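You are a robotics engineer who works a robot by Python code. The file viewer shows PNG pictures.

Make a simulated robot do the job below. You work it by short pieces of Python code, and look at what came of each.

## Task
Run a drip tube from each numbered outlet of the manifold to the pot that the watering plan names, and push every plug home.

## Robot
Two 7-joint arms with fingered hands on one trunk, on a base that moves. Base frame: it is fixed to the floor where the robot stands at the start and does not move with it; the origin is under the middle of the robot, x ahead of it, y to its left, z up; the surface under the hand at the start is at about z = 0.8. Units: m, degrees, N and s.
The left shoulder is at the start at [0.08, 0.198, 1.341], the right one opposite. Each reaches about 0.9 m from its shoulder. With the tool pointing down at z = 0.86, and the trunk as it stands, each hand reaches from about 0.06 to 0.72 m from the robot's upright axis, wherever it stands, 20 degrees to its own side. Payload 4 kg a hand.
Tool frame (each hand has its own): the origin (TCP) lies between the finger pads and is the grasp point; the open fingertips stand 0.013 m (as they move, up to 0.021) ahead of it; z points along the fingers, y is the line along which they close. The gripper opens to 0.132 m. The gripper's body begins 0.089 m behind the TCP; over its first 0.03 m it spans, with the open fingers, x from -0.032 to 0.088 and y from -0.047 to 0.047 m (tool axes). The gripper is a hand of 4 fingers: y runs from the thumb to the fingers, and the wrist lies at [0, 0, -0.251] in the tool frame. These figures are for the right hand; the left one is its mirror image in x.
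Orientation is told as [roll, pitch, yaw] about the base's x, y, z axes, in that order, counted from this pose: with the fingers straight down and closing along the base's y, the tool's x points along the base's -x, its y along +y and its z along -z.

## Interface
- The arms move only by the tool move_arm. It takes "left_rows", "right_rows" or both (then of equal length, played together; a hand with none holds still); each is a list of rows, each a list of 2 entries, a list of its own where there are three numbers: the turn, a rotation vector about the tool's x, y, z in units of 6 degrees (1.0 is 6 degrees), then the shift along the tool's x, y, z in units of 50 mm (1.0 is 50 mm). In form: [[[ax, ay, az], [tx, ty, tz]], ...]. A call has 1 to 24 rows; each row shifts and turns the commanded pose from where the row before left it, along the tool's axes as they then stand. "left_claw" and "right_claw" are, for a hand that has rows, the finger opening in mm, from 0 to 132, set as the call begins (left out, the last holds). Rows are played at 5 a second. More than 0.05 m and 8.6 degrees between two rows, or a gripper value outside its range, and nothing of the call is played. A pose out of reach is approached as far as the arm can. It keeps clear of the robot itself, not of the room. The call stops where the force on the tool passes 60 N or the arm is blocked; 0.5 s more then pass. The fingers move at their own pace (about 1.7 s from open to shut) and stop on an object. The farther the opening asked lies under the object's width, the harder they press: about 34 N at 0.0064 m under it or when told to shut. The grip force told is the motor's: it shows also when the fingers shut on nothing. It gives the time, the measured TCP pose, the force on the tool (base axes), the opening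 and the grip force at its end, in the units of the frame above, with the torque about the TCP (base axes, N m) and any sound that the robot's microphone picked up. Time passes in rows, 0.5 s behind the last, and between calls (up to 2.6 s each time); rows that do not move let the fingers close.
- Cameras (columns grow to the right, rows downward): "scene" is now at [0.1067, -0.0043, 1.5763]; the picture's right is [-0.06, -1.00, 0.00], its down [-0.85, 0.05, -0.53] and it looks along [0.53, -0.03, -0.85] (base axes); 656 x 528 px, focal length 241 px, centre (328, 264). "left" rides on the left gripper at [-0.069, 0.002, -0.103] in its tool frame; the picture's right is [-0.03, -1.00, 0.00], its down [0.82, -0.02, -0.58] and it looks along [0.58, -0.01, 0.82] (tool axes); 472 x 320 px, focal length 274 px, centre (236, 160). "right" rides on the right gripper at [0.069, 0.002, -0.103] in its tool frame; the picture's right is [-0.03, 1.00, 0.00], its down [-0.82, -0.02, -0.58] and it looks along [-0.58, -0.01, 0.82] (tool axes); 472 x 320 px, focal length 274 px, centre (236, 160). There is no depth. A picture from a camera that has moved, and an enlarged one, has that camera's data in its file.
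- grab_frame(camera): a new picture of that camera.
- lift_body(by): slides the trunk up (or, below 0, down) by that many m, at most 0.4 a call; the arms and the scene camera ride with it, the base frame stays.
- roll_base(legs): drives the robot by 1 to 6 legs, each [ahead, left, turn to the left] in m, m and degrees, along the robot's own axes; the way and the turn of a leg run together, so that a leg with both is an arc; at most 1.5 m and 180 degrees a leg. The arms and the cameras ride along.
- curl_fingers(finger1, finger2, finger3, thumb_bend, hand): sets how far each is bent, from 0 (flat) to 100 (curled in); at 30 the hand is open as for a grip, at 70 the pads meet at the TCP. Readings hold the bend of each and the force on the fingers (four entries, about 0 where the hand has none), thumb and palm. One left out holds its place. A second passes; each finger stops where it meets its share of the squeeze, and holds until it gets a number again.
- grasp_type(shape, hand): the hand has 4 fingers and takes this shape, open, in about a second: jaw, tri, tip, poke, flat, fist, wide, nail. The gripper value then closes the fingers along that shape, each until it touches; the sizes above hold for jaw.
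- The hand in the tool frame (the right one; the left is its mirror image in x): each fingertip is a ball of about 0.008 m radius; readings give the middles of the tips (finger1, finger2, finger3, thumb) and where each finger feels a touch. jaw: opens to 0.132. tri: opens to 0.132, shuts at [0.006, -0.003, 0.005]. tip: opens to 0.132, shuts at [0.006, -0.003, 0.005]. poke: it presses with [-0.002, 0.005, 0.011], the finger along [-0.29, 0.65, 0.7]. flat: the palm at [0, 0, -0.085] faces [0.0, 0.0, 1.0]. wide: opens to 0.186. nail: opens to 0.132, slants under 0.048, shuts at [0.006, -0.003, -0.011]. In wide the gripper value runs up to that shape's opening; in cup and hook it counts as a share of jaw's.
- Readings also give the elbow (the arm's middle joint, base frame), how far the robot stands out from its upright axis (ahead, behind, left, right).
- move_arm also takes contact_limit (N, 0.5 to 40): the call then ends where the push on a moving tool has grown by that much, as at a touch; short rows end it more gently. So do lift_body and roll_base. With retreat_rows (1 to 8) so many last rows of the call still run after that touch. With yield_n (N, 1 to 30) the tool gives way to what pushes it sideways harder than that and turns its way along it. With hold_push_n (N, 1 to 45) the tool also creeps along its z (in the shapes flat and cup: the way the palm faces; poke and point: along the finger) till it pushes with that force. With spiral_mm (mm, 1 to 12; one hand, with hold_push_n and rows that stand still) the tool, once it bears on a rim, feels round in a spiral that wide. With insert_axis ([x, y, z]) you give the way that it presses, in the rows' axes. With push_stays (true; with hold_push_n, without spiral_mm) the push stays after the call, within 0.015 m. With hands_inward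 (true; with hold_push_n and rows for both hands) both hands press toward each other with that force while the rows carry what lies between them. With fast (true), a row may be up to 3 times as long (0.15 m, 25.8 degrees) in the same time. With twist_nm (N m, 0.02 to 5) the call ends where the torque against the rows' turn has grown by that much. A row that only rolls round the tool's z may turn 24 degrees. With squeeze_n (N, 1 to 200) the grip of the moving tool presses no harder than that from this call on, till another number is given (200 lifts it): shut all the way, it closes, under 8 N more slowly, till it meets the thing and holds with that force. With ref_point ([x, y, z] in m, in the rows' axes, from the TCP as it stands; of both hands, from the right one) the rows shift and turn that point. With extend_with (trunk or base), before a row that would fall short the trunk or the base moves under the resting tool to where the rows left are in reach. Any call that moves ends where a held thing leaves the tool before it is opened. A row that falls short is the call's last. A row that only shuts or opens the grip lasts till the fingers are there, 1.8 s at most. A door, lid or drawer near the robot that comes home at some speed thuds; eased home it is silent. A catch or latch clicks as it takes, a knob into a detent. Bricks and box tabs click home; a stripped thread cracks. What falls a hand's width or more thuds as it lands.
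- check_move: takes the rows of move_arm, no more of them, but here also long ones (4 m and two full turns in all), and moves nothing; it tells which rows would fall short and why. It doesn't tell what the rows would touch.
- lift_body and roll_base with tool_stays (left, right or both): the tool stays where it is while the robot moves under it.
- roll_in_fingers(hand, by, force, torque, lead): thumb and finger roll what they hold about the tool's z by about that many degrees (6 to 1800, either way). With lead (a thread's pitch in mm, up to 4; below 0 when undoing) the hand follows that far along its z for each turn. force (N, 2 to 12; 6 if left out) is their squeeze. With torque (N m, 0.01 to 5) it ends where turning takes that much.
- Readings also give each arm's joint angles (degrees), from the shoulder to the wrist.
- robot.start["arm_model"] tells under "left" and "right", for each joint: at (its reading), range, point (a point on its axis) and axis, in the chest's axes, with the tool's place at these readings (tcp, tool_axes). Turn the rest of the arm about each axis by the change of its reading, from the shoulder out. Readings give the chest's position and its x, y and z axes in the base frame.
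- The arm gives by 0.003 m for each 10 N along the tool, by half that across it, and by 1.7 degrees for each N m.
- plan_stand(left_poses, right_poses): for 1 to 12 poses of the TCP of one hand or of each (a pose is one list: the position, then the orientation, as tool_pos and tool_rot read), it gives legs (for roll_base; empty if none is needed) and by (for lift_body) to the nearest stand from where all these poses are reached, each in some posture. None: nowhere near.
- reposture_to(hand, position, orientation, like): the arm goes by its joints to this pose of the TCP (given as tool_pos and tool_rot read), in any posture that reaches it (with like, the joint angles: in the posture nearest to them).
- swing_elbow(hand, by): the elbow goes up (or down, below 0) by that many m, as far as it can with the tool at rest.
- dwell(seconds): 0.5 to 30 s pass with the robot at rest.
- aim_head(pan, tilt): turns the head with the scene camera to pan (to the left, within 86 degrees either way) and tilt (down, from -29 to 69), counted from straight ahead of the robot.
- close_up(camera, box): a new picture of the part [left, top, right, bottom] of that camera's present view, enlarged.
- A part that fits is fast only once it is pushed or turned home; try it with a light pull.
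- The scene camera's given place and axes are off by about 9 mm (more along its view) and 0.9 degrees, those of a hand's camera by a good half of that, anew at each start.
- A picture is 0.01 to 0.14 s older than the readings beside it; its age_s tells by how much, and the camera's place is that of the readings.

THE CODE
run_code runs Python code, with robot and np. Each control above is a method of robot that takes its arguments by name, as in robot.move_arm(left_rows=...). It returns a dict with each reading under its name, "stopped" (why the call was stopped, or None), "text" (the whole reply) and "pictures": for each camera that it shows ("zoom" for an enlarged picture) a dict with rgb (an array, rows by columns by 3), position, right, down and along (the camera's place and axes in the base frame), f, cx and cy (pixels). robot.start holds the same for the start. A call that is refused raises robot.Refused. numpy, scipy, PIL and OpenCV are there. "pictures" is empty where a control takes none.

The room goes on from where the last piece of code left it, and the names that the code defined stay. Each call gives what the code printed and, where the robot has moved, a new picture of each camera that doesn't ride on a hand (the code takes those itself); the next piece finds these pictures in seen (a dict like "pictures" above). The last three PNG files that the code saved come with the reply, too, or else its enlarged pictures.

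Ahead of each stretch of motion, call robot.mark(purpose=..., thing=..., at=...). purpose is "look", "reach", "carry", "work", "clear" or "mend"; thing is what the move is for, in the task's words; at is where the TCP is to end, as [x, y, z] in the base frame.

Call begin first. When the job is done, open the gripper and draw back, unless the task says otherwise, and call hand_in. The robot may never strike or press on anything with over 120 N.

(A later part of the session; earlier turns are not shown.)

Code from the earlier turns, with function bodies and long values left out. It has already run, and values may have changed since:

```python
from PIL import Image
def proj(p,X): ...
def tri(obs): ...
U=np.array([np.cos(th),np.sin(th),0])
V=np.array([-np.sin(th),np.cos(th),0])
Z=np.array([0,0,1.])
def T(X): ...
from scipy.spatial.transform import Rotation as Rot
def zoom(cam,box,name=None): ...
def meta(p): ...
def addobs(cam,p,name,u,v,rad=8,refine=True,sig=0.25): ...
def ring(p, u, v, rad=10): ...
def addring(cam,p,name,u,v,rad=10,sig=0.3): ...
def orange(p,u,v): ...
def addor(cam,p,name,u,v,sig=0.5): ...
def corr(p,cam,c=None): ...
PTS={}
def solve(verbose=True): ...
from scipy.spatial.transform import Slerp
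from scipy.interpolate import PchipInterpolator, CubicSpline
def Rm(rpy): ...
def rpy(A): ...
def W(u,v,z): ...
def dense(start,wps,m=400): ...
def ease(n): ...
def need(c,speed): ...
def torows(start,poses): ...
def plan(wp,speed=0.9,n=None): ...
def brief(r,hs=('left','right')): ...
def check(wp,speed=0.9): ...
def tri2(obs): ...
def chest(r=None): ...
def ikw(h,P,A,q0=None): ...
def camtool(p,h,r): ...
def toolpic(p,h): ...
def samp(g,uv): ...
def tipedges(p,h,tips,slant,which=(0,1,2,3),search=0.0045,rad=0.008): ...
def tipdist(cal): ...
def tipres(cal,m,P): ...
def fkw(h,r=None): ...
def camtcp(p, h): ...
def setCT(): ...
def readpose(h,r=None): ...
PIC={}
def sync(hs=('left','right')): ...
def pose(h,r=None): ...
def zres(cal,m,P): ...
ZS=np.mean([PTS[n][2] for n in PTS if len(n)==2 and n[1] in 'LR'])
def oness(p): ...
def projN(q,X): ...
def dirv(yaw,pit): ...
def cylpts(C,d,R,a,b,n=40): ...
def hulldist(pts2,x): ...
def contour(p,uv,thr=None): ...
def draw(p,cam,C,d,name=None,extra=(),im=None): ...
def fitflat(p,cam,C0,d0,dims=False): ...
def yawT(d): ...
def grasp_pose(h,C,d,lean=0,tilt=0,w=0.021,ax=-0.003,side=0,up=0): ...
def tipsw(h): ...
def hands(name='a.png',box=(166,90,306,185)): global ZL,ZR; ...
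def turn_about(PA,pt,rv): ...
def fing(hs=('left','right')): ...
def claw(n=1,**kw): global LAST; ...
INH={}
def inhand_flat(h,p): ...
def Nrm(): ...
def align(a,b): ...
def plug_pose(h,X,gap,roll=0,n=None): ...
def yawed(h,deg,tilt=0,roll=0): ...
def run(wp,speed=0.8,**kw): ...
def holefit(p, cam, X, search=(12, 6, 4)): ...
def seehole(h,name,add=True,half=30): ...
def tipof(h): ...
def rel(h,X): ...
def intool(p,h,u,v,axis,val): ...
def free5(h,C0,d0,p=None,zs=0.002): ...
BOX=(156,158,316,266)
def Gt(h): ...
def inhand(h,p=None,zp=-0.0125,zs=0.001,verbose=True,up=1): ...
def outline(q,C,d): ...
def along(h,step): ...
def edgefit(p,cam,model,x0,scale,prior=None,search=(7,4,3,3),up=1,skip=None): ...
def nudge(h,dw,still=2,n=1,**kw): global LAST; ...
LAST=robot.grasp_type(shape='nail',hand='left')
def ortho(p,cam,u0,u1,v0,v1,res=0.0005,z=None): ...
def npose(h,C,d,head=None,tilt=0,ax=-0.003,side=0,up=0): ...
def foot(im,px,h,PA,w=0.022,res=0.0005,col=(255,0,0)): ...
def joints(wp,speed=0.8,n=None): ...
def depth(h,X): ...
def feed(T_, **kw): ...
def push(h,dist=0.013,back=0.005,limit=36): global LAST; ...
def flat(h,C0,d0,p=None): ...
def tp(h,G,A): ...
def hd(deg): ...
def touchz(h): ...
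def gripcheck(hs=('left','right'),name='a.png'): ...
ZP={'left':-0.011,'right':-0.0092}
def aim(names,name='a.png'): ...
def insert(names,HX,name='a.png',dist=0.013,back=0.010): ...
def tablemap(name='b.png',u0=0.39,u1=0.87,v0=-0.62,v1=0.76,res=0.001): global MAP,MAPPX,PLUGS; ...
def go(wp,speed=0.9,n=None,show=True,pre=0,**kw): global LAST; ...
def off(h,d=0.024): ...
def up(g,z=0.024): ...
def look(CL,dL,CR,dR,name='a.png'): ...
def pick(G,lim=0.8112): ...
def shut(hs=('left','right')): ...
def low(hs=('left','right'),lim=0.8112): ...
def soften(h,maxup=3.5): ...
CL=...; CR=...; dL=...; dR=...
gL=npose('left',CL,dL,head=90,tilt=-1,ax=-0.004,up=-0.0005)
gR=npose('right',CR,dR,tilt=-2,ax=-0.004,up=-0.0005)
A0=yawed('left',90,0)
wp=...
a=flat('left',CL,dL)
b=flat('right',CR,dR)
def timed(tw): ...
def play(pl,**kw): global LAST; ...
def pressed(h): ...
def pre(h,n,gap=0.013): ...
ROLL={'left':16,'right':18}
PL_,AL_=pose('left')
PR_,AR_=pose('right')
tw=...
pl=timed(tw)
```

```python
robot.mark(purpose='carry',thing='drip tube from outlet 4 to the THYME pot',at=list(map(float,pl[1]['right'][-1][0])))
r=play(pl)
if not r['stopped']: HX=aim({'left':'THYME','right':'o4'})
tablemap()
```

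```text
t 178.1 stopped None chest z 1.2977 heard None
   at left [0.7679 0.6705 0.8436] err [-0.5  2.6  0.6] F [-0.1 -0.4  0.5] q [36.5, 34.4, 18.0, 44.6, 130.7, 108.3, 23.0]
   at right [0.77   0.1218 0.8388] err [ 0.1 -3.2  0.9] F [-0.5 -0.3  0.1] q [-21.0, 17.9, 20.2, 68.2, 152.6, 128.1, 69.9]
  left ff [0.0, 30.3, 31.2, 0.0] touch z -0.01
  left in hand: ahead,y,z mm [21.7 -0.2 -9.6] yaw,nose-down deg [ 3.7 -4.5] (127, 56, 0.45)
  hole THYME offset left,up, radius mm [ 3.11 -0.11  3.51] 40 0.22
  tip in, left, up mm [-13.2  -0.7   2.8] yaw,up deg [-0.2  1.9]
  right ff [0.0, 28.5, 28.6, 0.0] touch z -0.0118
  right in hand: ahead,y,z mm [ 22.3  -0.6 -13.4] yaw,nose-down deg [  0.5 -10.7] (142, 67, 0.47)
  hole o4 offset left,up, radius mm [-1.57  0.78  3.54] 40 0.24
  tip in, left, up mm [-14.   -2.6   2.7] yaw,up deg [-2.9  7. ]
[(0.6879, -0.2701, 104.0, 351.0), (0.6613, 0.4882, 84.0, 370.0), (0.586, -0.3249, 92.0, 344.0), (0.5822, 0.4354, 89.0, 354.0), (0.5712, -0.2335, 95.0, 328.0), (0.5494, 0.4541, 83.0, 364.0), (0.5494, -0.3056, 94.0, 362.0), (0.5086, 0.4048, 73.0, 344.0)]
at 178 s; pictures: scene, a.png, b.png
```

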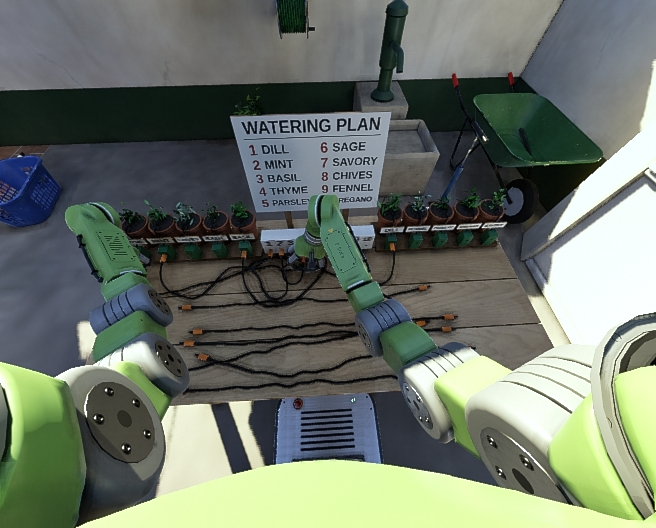

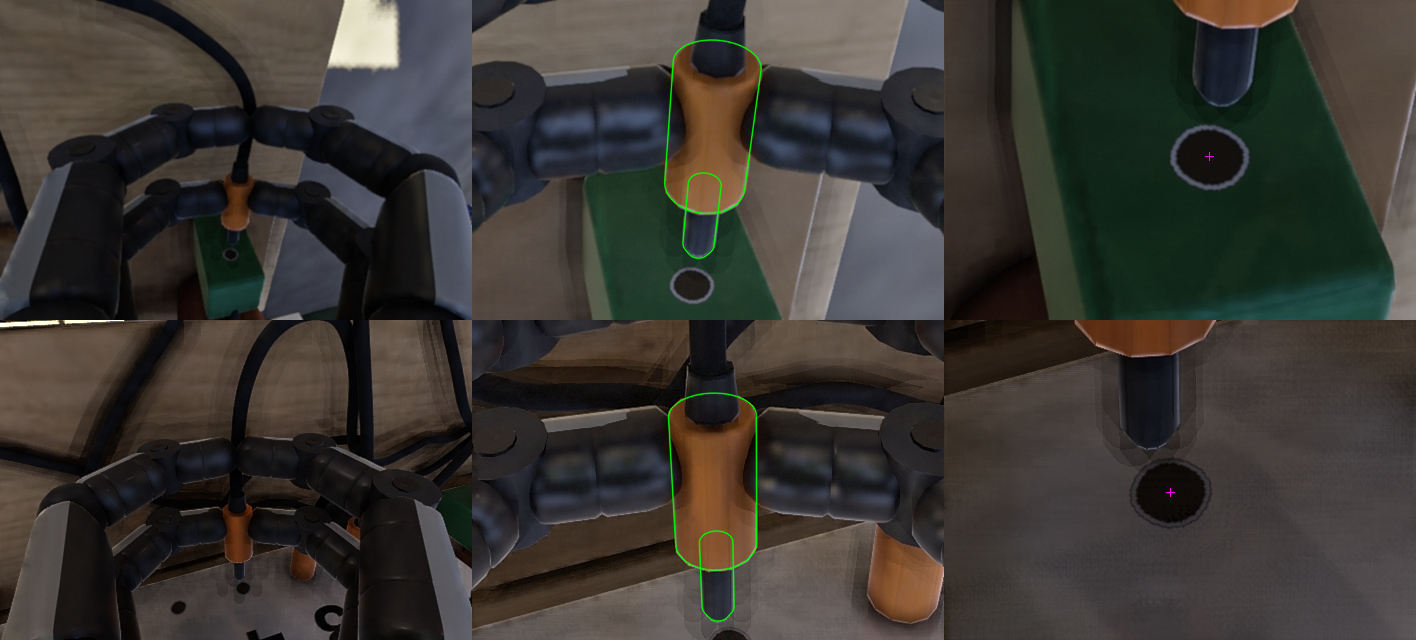

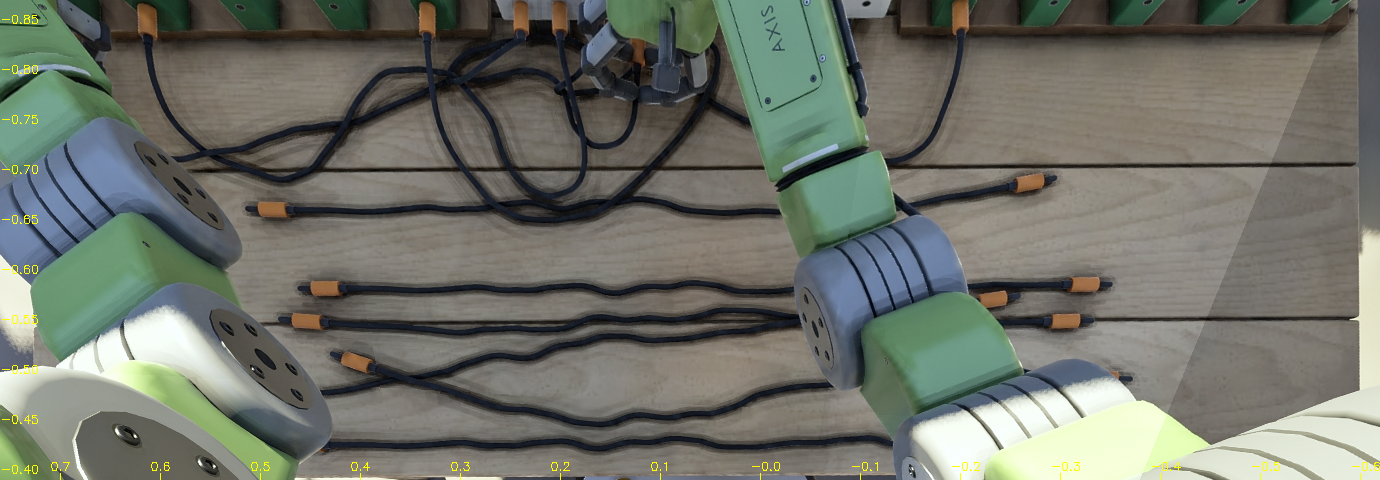

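```python
soften('right',6.5)
ok=insert({'right':'o4','left':'THYME'},HX,back=0.009);print(ok);fing()
```

```text
right fed to 0.4 mm, F [-0.8 -0.6 -0.2] stopped in row 7 (right hand): the force
  left fed to 4.8 mm, F [ 0.7 -0.8  0.7] stopped in row 7 (right hand): the force
   right did not enter
   left did not enter
  right in hand: ahead,y,z mm [ 23.3  -0.7 -12.1] yaw,nose-down deg [  0.7 -16.2] (139, 59, 0.5)
  tip in, left, up mm [0.9 1.5 1.1] yaw,up deg [-3.   9.5]
  left in hand: ahead,y,z mm [ 19.9  -0.3 -11.5] yaw,nose-down deg [ 3.2 -0.7] (127, 50, 0.55)
  tip in, left, up mm [ 3.1 -1.9  0.8] yaw,up deg [ 1.4 -3. ]
{'right': None, 'left': None}
  left w 0.0027 g 32.1 ff [0.0, 29.8, 32.4, 0.0, 0.1, 0.1] tips [[-0.0178, 0.004, -0.0106], [0.0178, 0.0112, -0.0117], [0.0182, -0.0117, -0.0112], [-0.0188, -0.0116, -0.0104]] touch [None, [0.0187, 0.0054, -0.0102], [0.0162, -0.0075, -0.0095], None]
  right w 0.0014 g 32.1 ff [0.0, 29.6, 28.4, 0.1, 0.0, 0.0] tips [[0.018, 0.0056, -0.0107], [-0.0185, 0.0109, -0.0122], [-0.0176, -0.0116, -0.012], [0.0176, -0.0081, -0.0093]] touch [None, [-0.0176, 0.0064, -0.0116], [-0.0166, -0.0085, -0.012], None]
at 180 s; pictures: scene, a.png
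```

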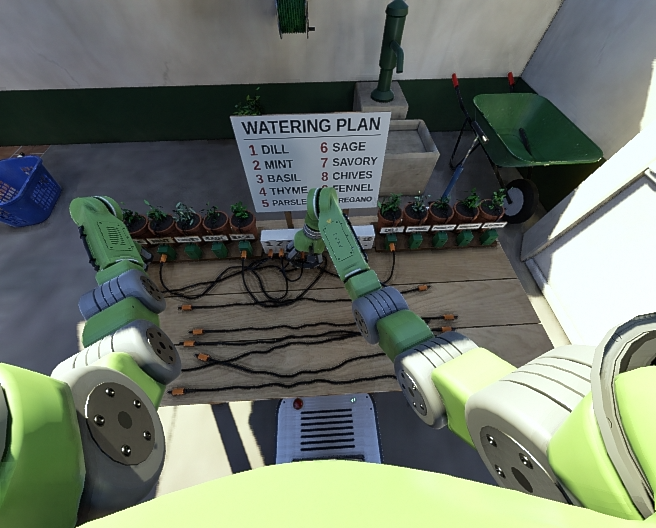

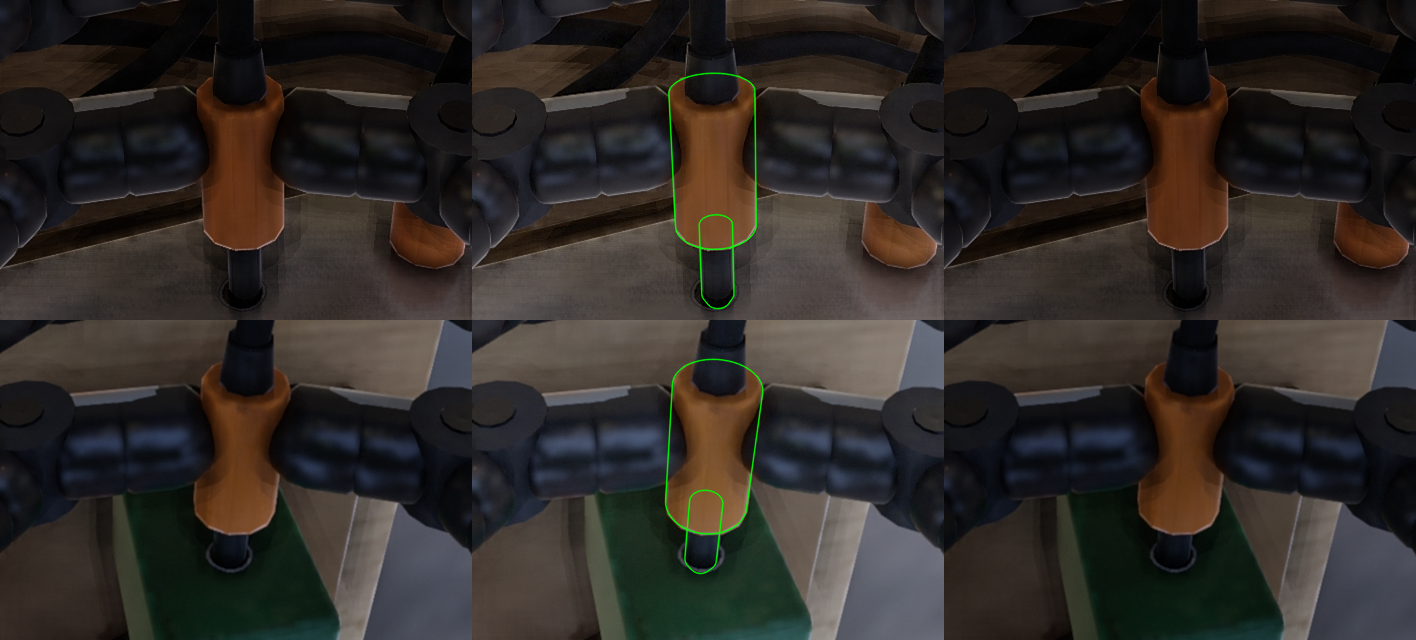

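```python
sync();im=inhand('right',zp=-0.0125);X=HX['right'];rel('right',X)
def lead_in(h,X,dz=0):
    P,A=pose(h);C,d=INH[h];t,dw=tipof(h);n=Nrm();e=(t-X)-n*((t-X)@n)-dz*Z
    pin=P+A@(C+d*(0.018-abs(C[0])));L=np.linalg.norm(t-pin);t0=(t-X)@n
    p1=P-e+n*(min(t0,0.0)-t0-0.0005)
    p2=P-e+n*(0.0035-t0)
    ep=(pin-X)-n*((pin-X)@n)
    p3=P-ep+n*(0.0095-L-(pin-X)@n)
    return [(p1,A),(p2,A),(0.3*p2+0.7*p3-n*0.001,A),(p3,A)],(pin-P)
w,pin=lead_in('right',X,-0.0003)
print([ (T(x[0]-pose('right')[0])*1000).round(1) for x in w])
PL_,AL_=pose('left')
r=go({'right':w,'left':[(PL_+Nrm()*0.0045,AL_)]},n=8,contact_limit=7)
print('pinch from face',((pose('right')[0]+pin-X)@Nrm()),depth('left',HX['left']))
im2=inhand('right',zp=-0.0125);rel('right',X)
Image.fromarray(np.hstack([im,zoom('right',BOX)['rgb'],zoom('left',BOX)['rgb']])).save('a.png')
```

```text
right in hand: ahead,y,z mm [ 23.4  -0.7 -12.1] yaw,nose-down deg [  0.7 -16.3] (139, 56, 0.49)
  tip in, left, up mm [1.  1.6 1. ] yaw,up deg [-3.1  9.6]
[array([-1.5, -1.6, -1.3]), array([ 2.5, -1.5, -1.3]), array([ 5.4, -2.8,  2.8]), array([ 8. , -3.3,  4.5])]
t 182.1 stopped None chest z 1.2977 heard None
   at right [0.7924 0.1209 0.8412] err [ 0.8 -1.  -1.8] 0.3 rows 8 F [-1.7  1.8 -1.3]
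   at left [0.7897 0.6697 0.8402] err [-0.5  0.6 -2.4] 0.1 rows 8 F [-2.6 -1.9  1.4]
pinch from face -0.02307789684461071 0.008811773753458802
  right in hand: ahead,y,z mm [ 22.6  -0.2 -11.6] yaw,nose-down deg [ 2.  -9.3] (134, 25, 0.3)
  tip in, left, up mm [ 9.4 -0.4  0.4] yaw,up deg [0.5 3.2]
at 184 s; pictures: scene, a.png
```

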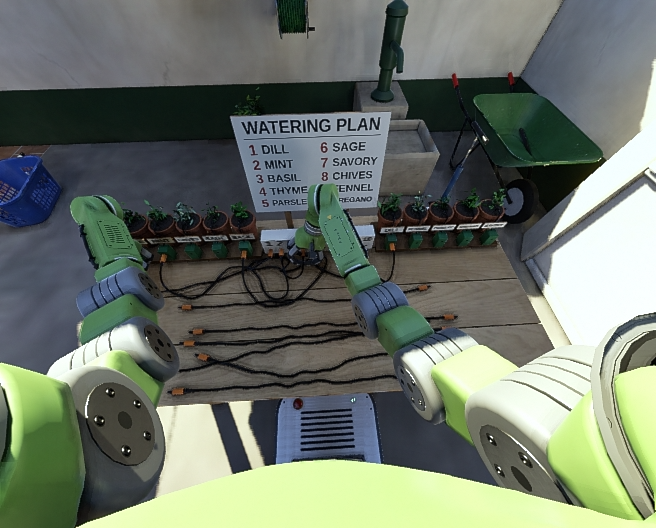

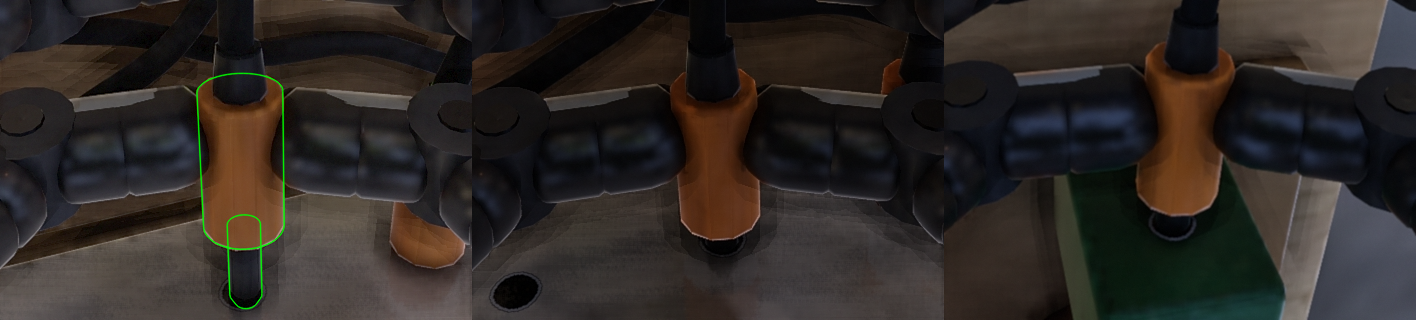

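```python
ok={'right':push('right',0.013,0.009),'left':push('left',0.0145,0.009)};fing()
Image.fromarray(np.hstack([zoom('right',BOX)['rgb'],zoom('left',BOX)['rgb']])).save('a.png');tablemap()
```

```text
right t 186.1 heard snap stopped None moved [6.7 1.1 0.3] F [ 1.9 -0.2 -1.7] ff [0.0, 27.8, 27.4, 0.1]
  left t 188.2 heard snap stopped None moved [7.3 0.4 2.3] F [ 0.6 -2.5  0.8] ff [0.1, 31.4, 32.1, 0.1]
  left w 0.0027 g 32.0 ff [0.1, 31.4, 32.1, 0.1, 0.0, 0.0] tips [[-0.0178, 0.004, -0.0106], [0.0178, 0.0112, -0.0117], [0.0171, -0.0113, -0.0106], [-0.0192, -0.012, -0.011]] touch [None, [0.0179, 0.0067, -0.0102], [0.0171, -0.0064, -0.0097], None]
  right w 0.001 g 31.9 ff [0.0, 28.5, 27.3, 0.1, 0.0, 0.0] tips [[0.0184, 0.0064, -0.0109], [-0.0179, 0.0116, -0.0118], [-0.0176, -0.0116, -0.012], [0.0176, -0.0081, -0.0093]] touch [None, [-0.0174, 0.0063, -0.0123], [-0.0183, -0.0067, -0.0114], None]
[(0.6882, -0.2703, 103.0, 345.0), (0.6616, 0.4879, 87.0, 367.0), (0.5862, -0.3249, 92.0, 346.0), (0.5825, 0.4355, 88.0, 372.0), (0.5498, 0.454, 84.0, 372.0), (0.509, 0.4047, 72.0, 346.0), (0.426, 0.4531, 89.0, 346.0)]
at 188 s; pictures: scene, a.png, b.png
```

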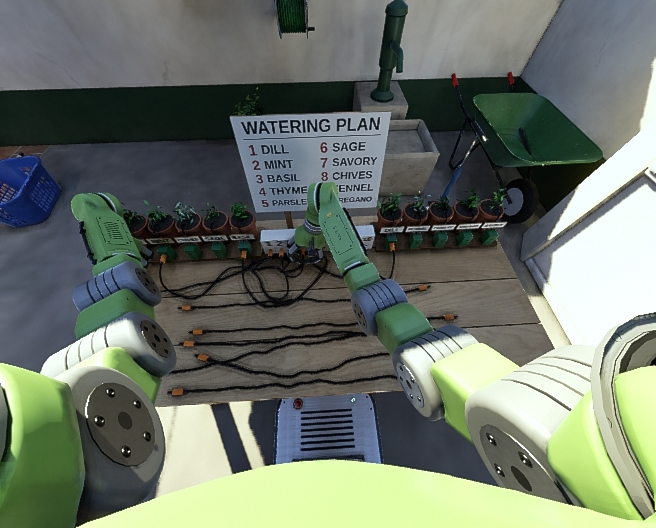

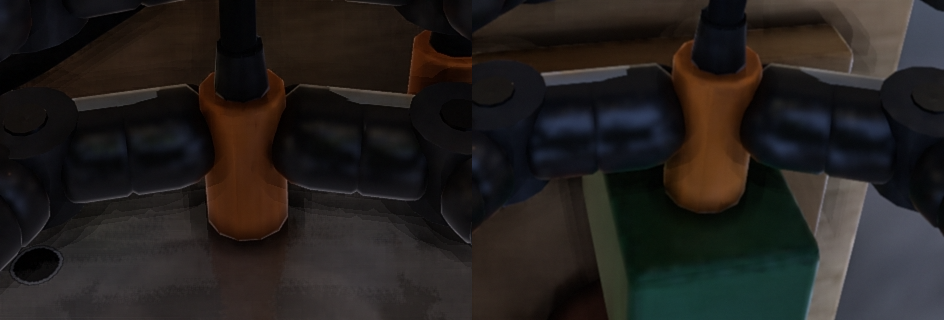

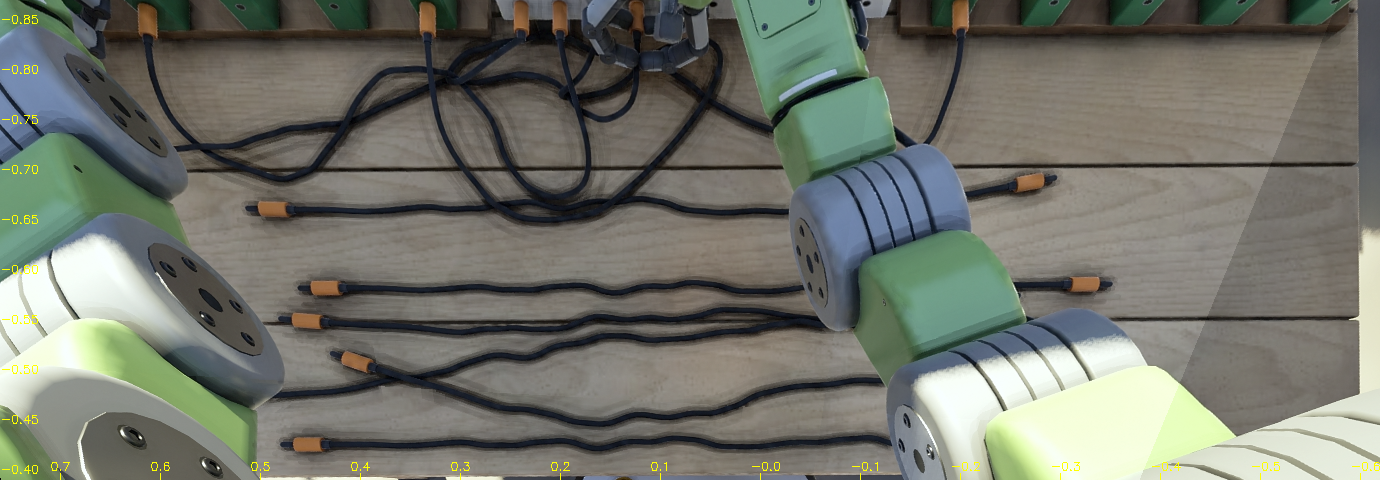

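```python
CL,dL,CR,dR=W(0.6605,0.485,ZS),hd(89),W(0.6875,-0.268,ZS),hd(-79)
gL=npose('left',CL,dL,ax=-0.004);gR=npose('right',CR,dR,ax=-0.004)
wp={'left':[off('left'),(W(0.74,0.61,0.878),yawed('left',18,3,10)),(W(0.68,0.505,0.858),yawed('left',65,2)),up(gL)],
    'right':[off('right'),(W(0.745,0.03,0.878),yawed('right',-10,4,10)),(W(0.695,-0.18,0.862),yawed('right',-55,4)),up(gR)]}
joints(wp,0.85)
robot.mark(purpose='reach',thing='both plugs of the fifth drip tube',at=list(map(float,gR[0])))
r=run(wp,0.85,pre=1,left_claw=20,right_claw=20)
def flatz(h,C0,d0):
    uv=proj(corr(PIC[h],h),C0);b=np.array([uv[0]-75,uv[1]-46,uv[0]+75,uv[1]+56])
    b=b+np.array([1,0,1,0])*(max(0,-b[0])-max(0,b[2]-472))+np.array([0,1,0,1])*(max(0,-b[1])-max(0,b[3]-320));p=zoom(h,b)
    C,d,*_=fitflat(p,h,C0,d0)
    x,e,im=edgefit(p,h,lambda x:(x[:3],dirv(x[3],0)),np.r_[C,np.arctan2(d[1],d[0])],[1e-3,1e-3,1e-3,0.02],prior=lambda x:[(x[2]-ZS)/0.0006],search=(6,4,3))
    C,d=x[:3],dirv(x[3],0);print('  plug',h,T(C),round(yawT(d),1),e);return C,d,im
def look(CL,dL,CR,dR,name='a.png'):
    a=flatz('left',CL,dL);b=flatz('right',CR,dR)
    Image.fromarray(np.vstack([np.hstack([PIC['left']['rgb'],PIC['right']['rgb']]),np.hstack([a[2],b[2]])])).save(name);return a[0],a[1],b[0],b[1]
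if r and not r['stopped']: CL,dL,CR,dR=look(CL,dL,CR,dR);tablemap();zoom('scene',[255,215,385,320],'c.png')
```

```text
left 15 rows; max err 0.0 min q [ 31. -19.   9.  34. 127. 103.  23.] max q [ 36.  46.  64.  67. 133. 134.  99.] max step [ 1. 17. 22.  8.  4.  8.  8.]
  right 15 rows; max err 0.0 min q [-20. -27.  16.  58. 124. 128.  63.] max q [ 19.  28.  65.  74. 154. 139. 101.] max step [ 4. 16. 20.  8.  4.  7.  5.]
t 192.5 stopped None chest z 1.3006 heard None
   at left [0.6584 0.4618 0.8215] err [-1.7 -1.2 -0.5] 0.4 rows 15 F [-0.9 -0.7  0. ]
   at right [ 0.6793 -0.2477  0.8201] err [-4.  -1.3 -1.9] 0.5 rows 15 F [-0.4 -0.9 -0.3]
  plug left [0.6617 0.4841 0.8073] 88.5 (151, 53, 0.34)
  plug right [ 0.6856 -0.2665  0.8078] -79.6 (152, 53, 0.21)
[(0.6875, -0.2629, 142.0, 147.0), (0.6599, 0.4816, 49.0, 156.0), (0.5827, 0.4286, 47.0, 147.0), (0.5683, -0.2239, 29.0, 88.0), (0.4924, -0.3437, 88.0, 365.0), (0.4718, 0.5188, 95.0, 356.0)]
at 193 s; pictures: scene, a.png, b.png, c.png
```

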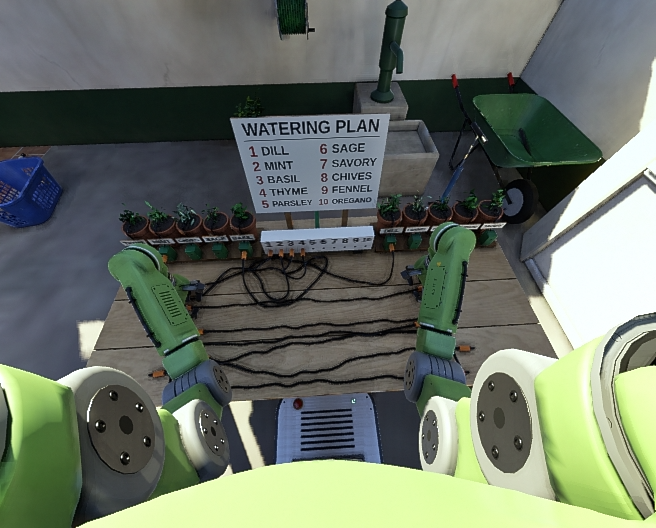

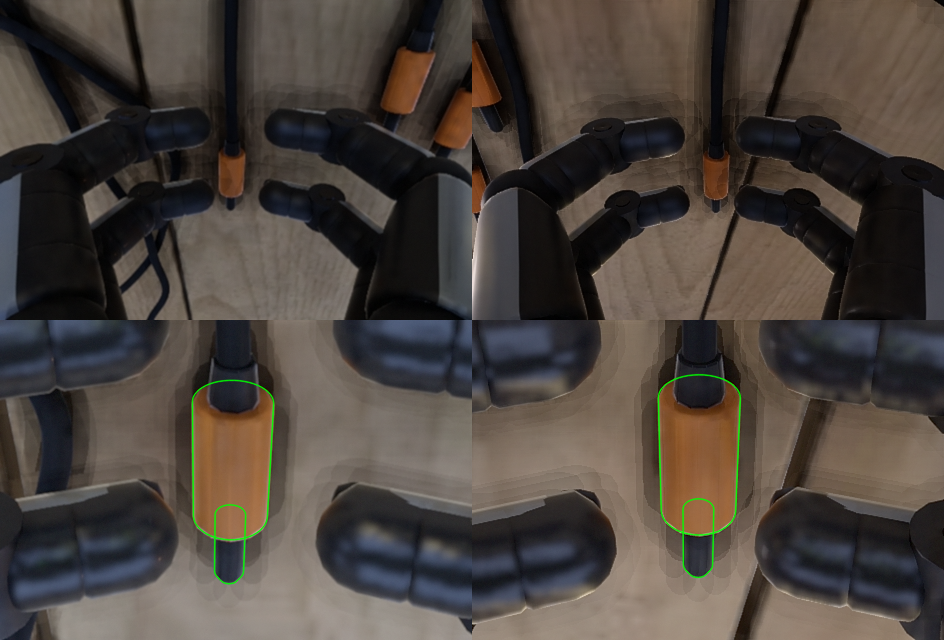

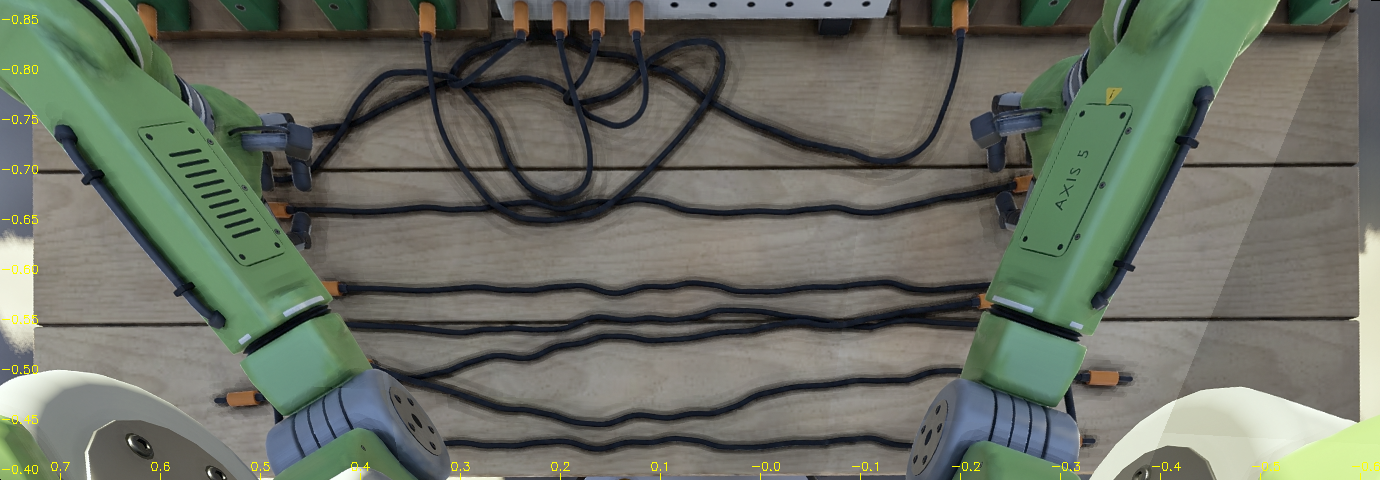

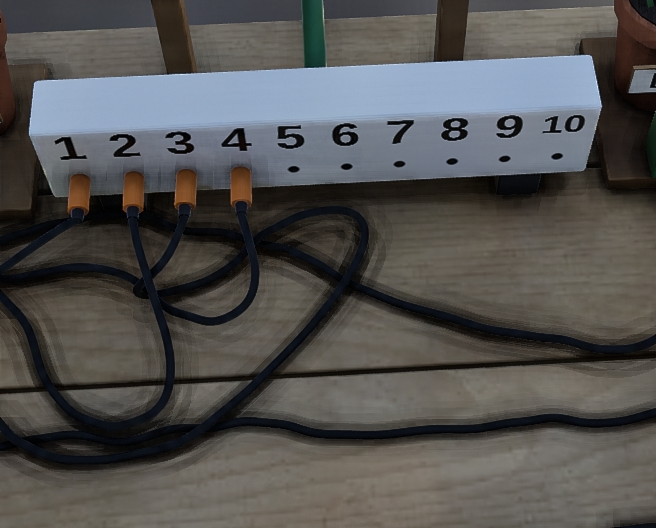

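```python
def npose2(h,C,d,head=None,tilt=0,ax=-0.004,side=0,dz=0.002):
    A=yawed(h,yawT(d) if head is None else head,tilt);G=C+d*ax+side*np.cross(Z,d)+dz*Z
    return G-A@Gt(h),A
gL=npose2('left',CL,dL);gR=npose2('right',CR,dR)
r=run({'left':[gL],'right':[gR]},n=4)
if low(lim=0.812): shut()
else: hands(box=BOX)
```

```text
t 193.8 stopped None chest z 1.3006 heard None
   at left [0.6614 0.4625 0.8001] err [0.3 0.3 1.7] 0.3 rows 4 F [-0.5 -0.2  1.2]
   at right [ 0.6822 -0.2441  0.8   ] err [0.6 0.8 1.1] 0.4 rows 4 F [ 0.5 -0.5  0. ]
  tips z {'left': array([0.8102, 0.8113]), 'right': array([0.8116, 0.8107])} [None, None]
  left ff [0.0, 26.6, 26.5, 0.1] touch z -0.00825 table z -0.008 tips [[0.0131, -0.0121], [-0.01, -0.012]]
  left in hand: ahead,y,z mm [23.5  1.1 -9.1] yaw,nose-down deg [ 0.3 -1.5] (131, 54, 0.41)
  right ff [0.0, 26.4, 28.4, 0.1] touch z -0.010350000000000002 table z -0.0093 tips [[0.011, -0.0126], [-0.012, -0.012]]
  right in hand: ahead,y,z mm [ 23.2  -0.1 -10.8] yaw,nose-down deg [ 1.1 -3.2] (124, 53, 0.31)
at 196 s; pictures: scene, a.png
```

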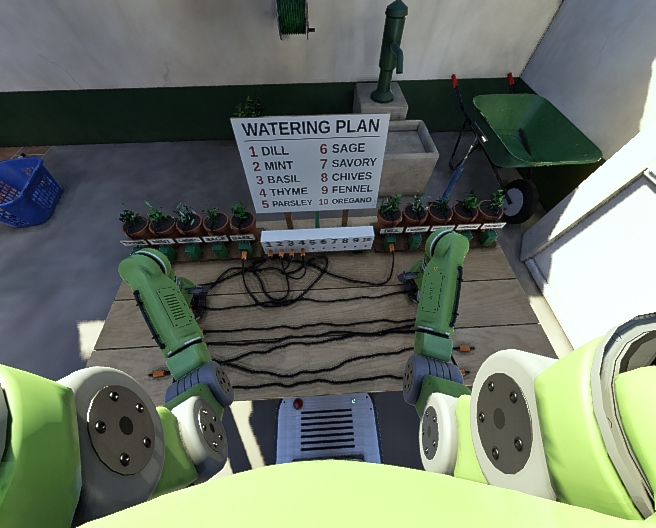

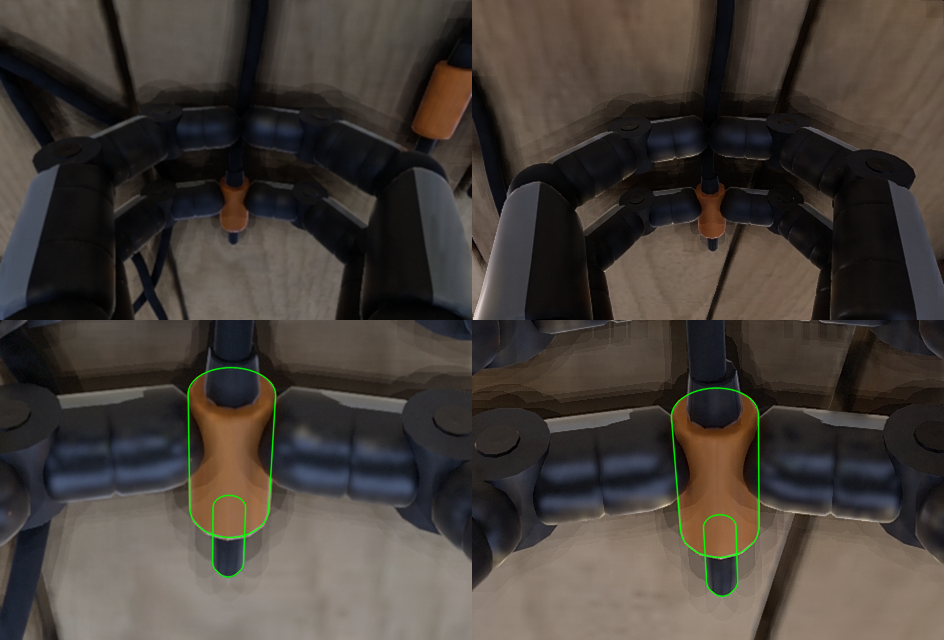

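```python
ROLL={'left':18,'right':-3}
PL_,AL_=pose('left');PR_,AR_=pose('right')
tw={'left':[(2,(PL_+0.028*Z-0.003*U,AL_)),(6,(W(0.585,0.44,0.845),yawed('left',92,5))),(10,(W(0.585,0.31,0.85),yawed('left',70,9,2))),(15,(W(0.625,0.15,0.852),yawed('left',35,8,9))),(19,(W(0.70,0.09,0.853),yawed('left',10,2,15))),(23,pre('left','o5'))],
    'right':[(2,(PR_+0.028*Z,AR_)),(7,(W(0.665,-0.245,0.838),yawed('right',-78,2))),(13,(W(0.675,-0.32,0.848),yawed('right',-48,3))),(19,(W(0.725,-0.357,0.846),yawed('right',-12,0,-2))),(23,pre('right','PARSLEY'))]}
pl=timed(tw)
if pl:
    robot.mark(purpose='carry',thing='drip tube from outlet 5 to the PARSLEY pot',at=list(map(float,pl[1]['left'][-1][0])))
    r=play(pl)
    if not r['stopped']: HX=aim({'left':'o5','right':'PARSLEY'})
    tablemap()
```

```text
left 23 rows, max shift 0.79 max turn 7.5 ik err 0.0 J5,J6 max [129. 145.]
  right 23 rows, max shift 0.34 max turn 6.8 ik err 0.0 J5,J6 max [132. 136.]
  hands apart 0.448 0.707
  every row is in reach
t 201.2 stopped None chest z 1.3148 heard None
   at left [0.7679 0.0862 0.8424] err [-2.3 -1.1 -0.2] F [-0.1  0.6  0. ] q [-30.0, 17.5, 34.3, 45.4, 113.1, 136.6, 66.0]
   at right [ 0.7743 -0.362   0.8413] err [ 1.4 -1.1  0.5] F [ 0.2  0.4 -0.9] q [25.4, 20.9, 21.6, 60.8, 127.4, 132.2, 15.8]
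  left ff [0.0, 29.4, 28.0, 0.0] touch z -0.00865
  left in hand: ahead,y,z mm [23.7  1.  -9.1] yaw,nose-down deg [ 0.4 -0.6] (127, 51, 0.47)
  hole o5 offset left,up, radius mm [ 1.45 -0.66  3.54] 40 0.22
  tip in, left, up mm [-15.1  -2.6   0.3] yaw,up deg [-0.1 -1. ]
  right ff [0.0, 28.6, 29.4, 0.0] touch z -0.0094
  right in hand: ahead,y,z mm [ 23.   -0.  -10.8] yaw,nose-down deg [ 1.7 -2. ] (123, 49, 0.45)
  hole PARSLEY offset left,up, radius mm [-0.07 -0.77  3.55] 40 0.22
  tip in, left, up mm [-11.8  -0.7   0.9] yaw,up deg [ 0.5 -1.2]
[(0.5821, 0.4354, 89.0, 347.0), (0.5711, -0.2332, 99.0, 340.0), (0.5491, 0.454, 85.0, 370.0), (0.5109, 0.4118, 164.0, 159.0), (0.4726, 0.5263, 123.0, 144.0)]
at 201 s; pictures: scene, a.png, b.png
```

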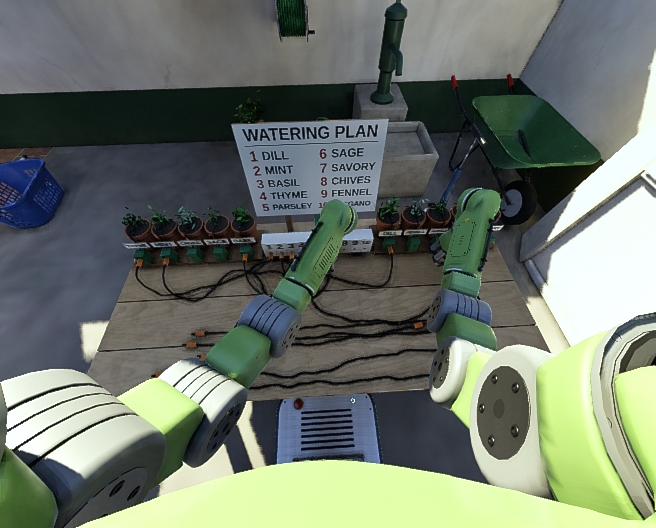

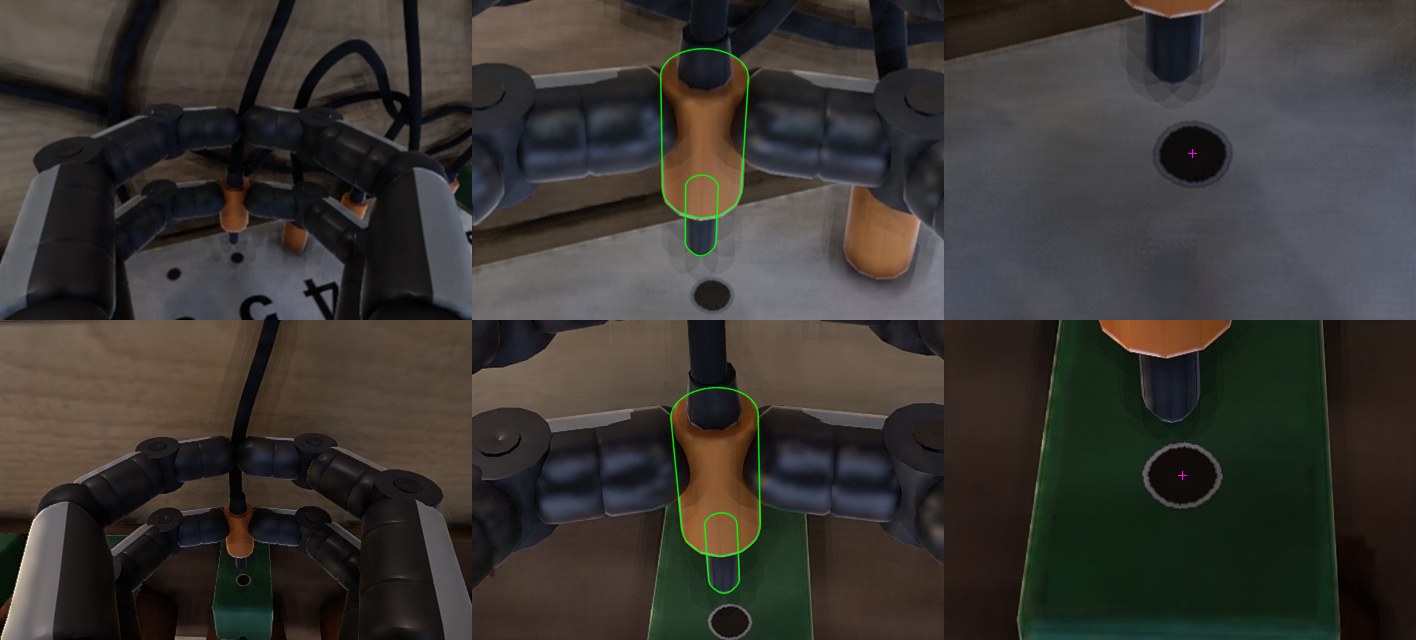

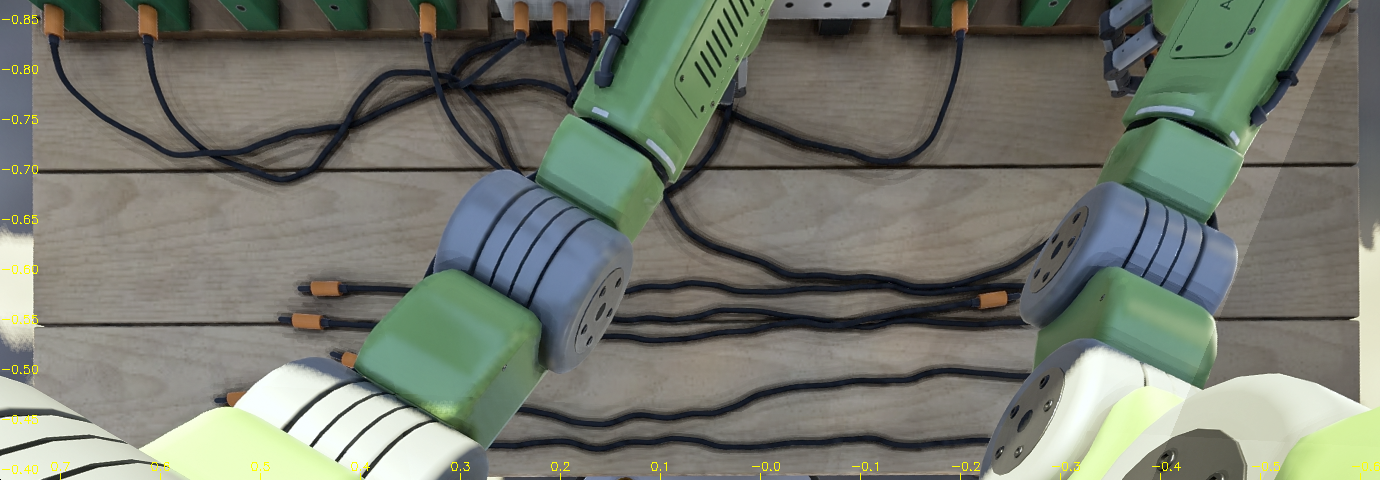

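```python
def feed(T_,**kw):
    wp={h:[plug_pose(h,X,0.006,ro),plug_pose(h,X,0.002,ro),plug_pose(h,X,-0.0095,ro)] for h,(X,ro) in T_.items()}
    r=go(wp,n=7,contact_limit=7,show=False,**kw)
    for h,(X,ro) in T_.items(): print(' ',h,'fed to',round(depth(h,X)*1000,1),'mm, F',T(np.array(r[h+'_contact_force'])).round(1),r['stopped'] and r['stopped'][:40])
    return r
def insert(names,HX,name='a.png',dist=0.013,back=0.009):
    h0=list(names)[0]
    robot.mark(purpose='work',thing='plugs into '+' and '.join(('outlet '+n[1:]) if n[0]=='o' else 'the %s socket'%n for n in names.values()),at=list(map(float,plug_pose(h0,HX[h0],-0.0156,ROLL[h0])[0])))
    r=feed({h:(HX[h],ROLL[h]) for h in names});ims={h:[zoom(h,BOX)['rgb']] for h in names};ok={};dep={h:depth(h,HX[h]) for h in names}
    for h in names:
        if dep[h]>0.0055: ok[h]=push(h,dist+min(0.002,max(0,0.009-dep[h])),back)
        else: ok[h]=None;print('  ',h,'did not enter')
    for h in names:
        print('  ',h,'depth',round(depth(h,HX[h])*1000,1),'touch',LAST.get(h+'_touch'));ims[h]+=[zoom(h,BOX)['rgb'],PIC[h]['rgb']]
    Image.fromarray(np.vstack([np.hstack(v) for v in ims.values()])).save(name);return ok
ok=insert({'left':'o5','right':'PARSLEY'},HX);print(ok)
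```

```text
left fed to 0.2 mm, F [-0.8 -0.5  0.3] stopped in row 6 (right hand): the force
  right fed to -1.2 mm, F [-3.  -0.1 -0.9] stopped in row 6 (right hand): the force
   left did not enter
   right did not enter
   left depth 0.2 touch [None, [0.0181, 0.0085, -0.0094], [0.0173, -0.0047, -0.0075], None]
   right depth -1.2 touch [None, [-0.0192, 0.0056, -0.0098], [-0.0181, -0.0072, -0.0099], None]
{'left': None, 'right': None}
at 203 s; pictures: scene, a.png
```

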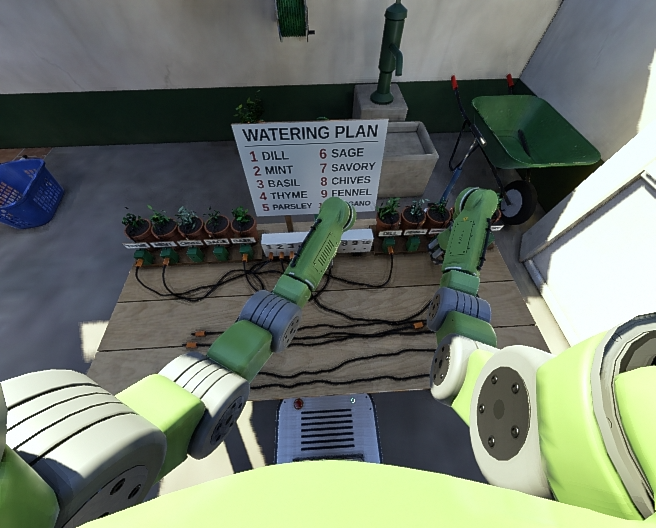

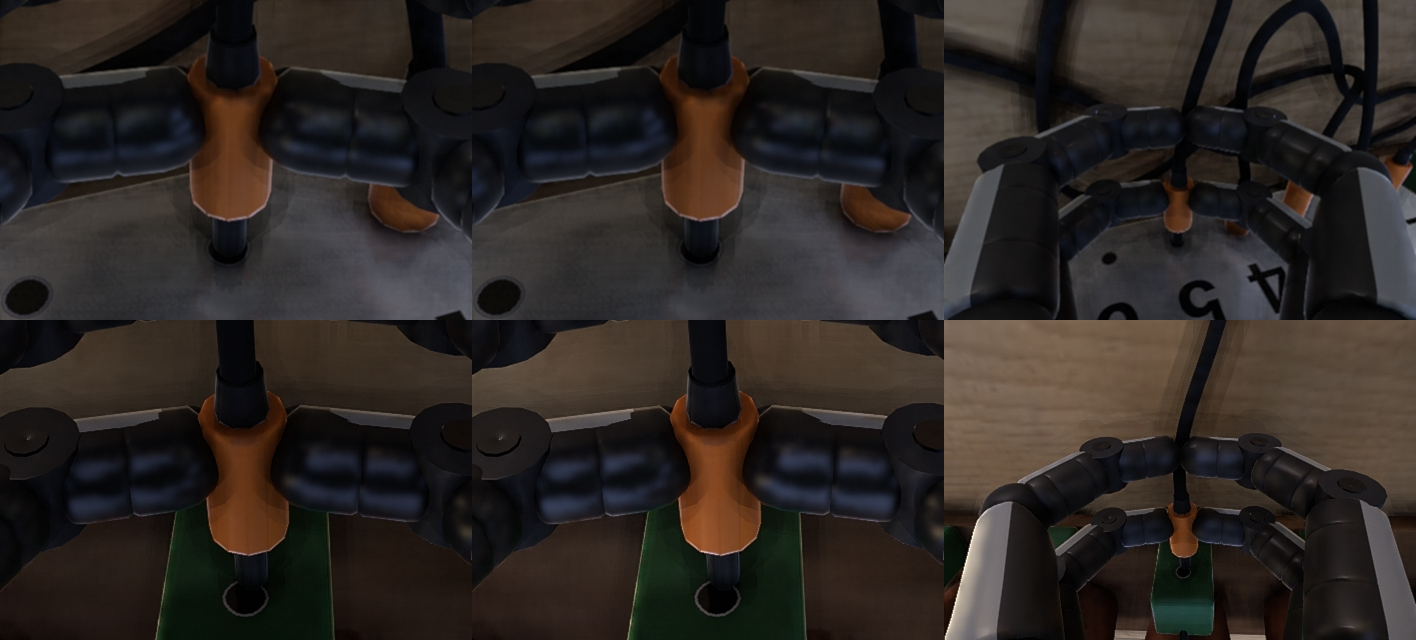

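```python
def onface(h,n,touching):
    p=zoom(h,BOX);im=inhand(h,p,zp=ZP[h]);t,d=tipof(h);q=corr(p,h);N=Nrm()
    X,im2=seehole(h,n,add=False)
    if X is None: return None,np.hstack([im,im2])
    if touching:
        o=q['position'];X=o+(X-o)*((t-o)@N-0.0004)/((X-o)@N)
    rel(h,X);return X,np.hstack([im,im2])
XR,i1=onface('right','PARSLEY',True);XL,i2=onface('left','o5',False)
Image.fromarray(np.vstack([i1,i2])).save('a.png')
```

```text
right in hand: ahead,y,z mm [24.9 -0.1 -8.4] yaw,nose-down deg [ 2.  -7.5] (128, 42, 0.72)
  hole PARSLEY offset left,up, radius mm [0.13 1.15 3.56] 32 0.23
  tip in, left, up mm [ 0.4  1.3 -1.7] yaw,up deg [0.8 5.5]
  left in hand: ahead,y,z mm [24.9  1.  -7.8] yaw,nose-down deg [-0.  -5.8] (129, 55, 0.74)
  hole o5 offset left,up, radius mm [ 1.85 -1.13  3.56] 29 0.17
  tip in, left, up mm [ 1.3 -0.   0.8] yaw,up deg [-1.4  5.1]
at 203 s; pictures: a.png
```

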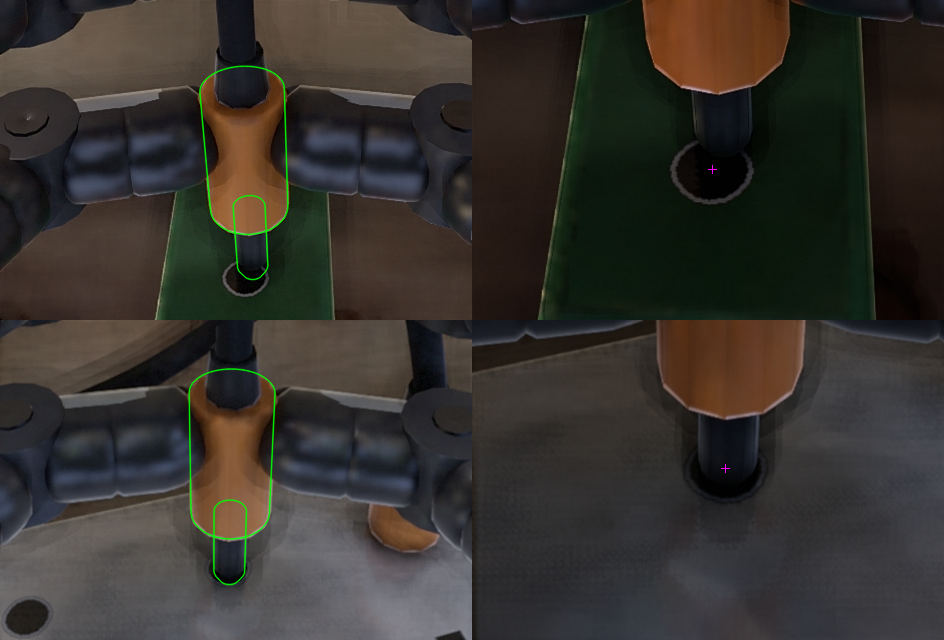

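```python
N=Nrm();PL_,AL_=pose('left');PR_,AR_=pose('right');e=0.0036*Z-0.0009*V
r=go({'right':[(PR_-0.0028*N,AR_),(PR_-0.0025*N+e,AR_),(PR_+0.0085*N+e,AR_)],'left':[(PL_+0.009*N,AL_)]},n=8,contact_limit=7)
print((pose('right')[0]-PR_)@N,(pose('left')[0]-PL_)@N)
Image.fromarray(np.hstack([zoom('left',BOX)['rgb'],zoom('right',BOX)['rgb']])).save('a.png')
```

```text
t 205.1 stopped None chest z 1.3146 heard None
   at right [ 0.793  -0.3615  0.8423] err [-0.6 -1.1 -0.4] 0.1 rows 8 F [-2.  -0.4 -0.8]
   at left [0.7914 0.0892 0.8405] err [-1.  -0.6  0.2] 0.1 rows 8 F [-3.2 -1.4  0.6]
0.007861647185383274 0.00800165255017147
at 205 s; pictures: scene, a.png
```

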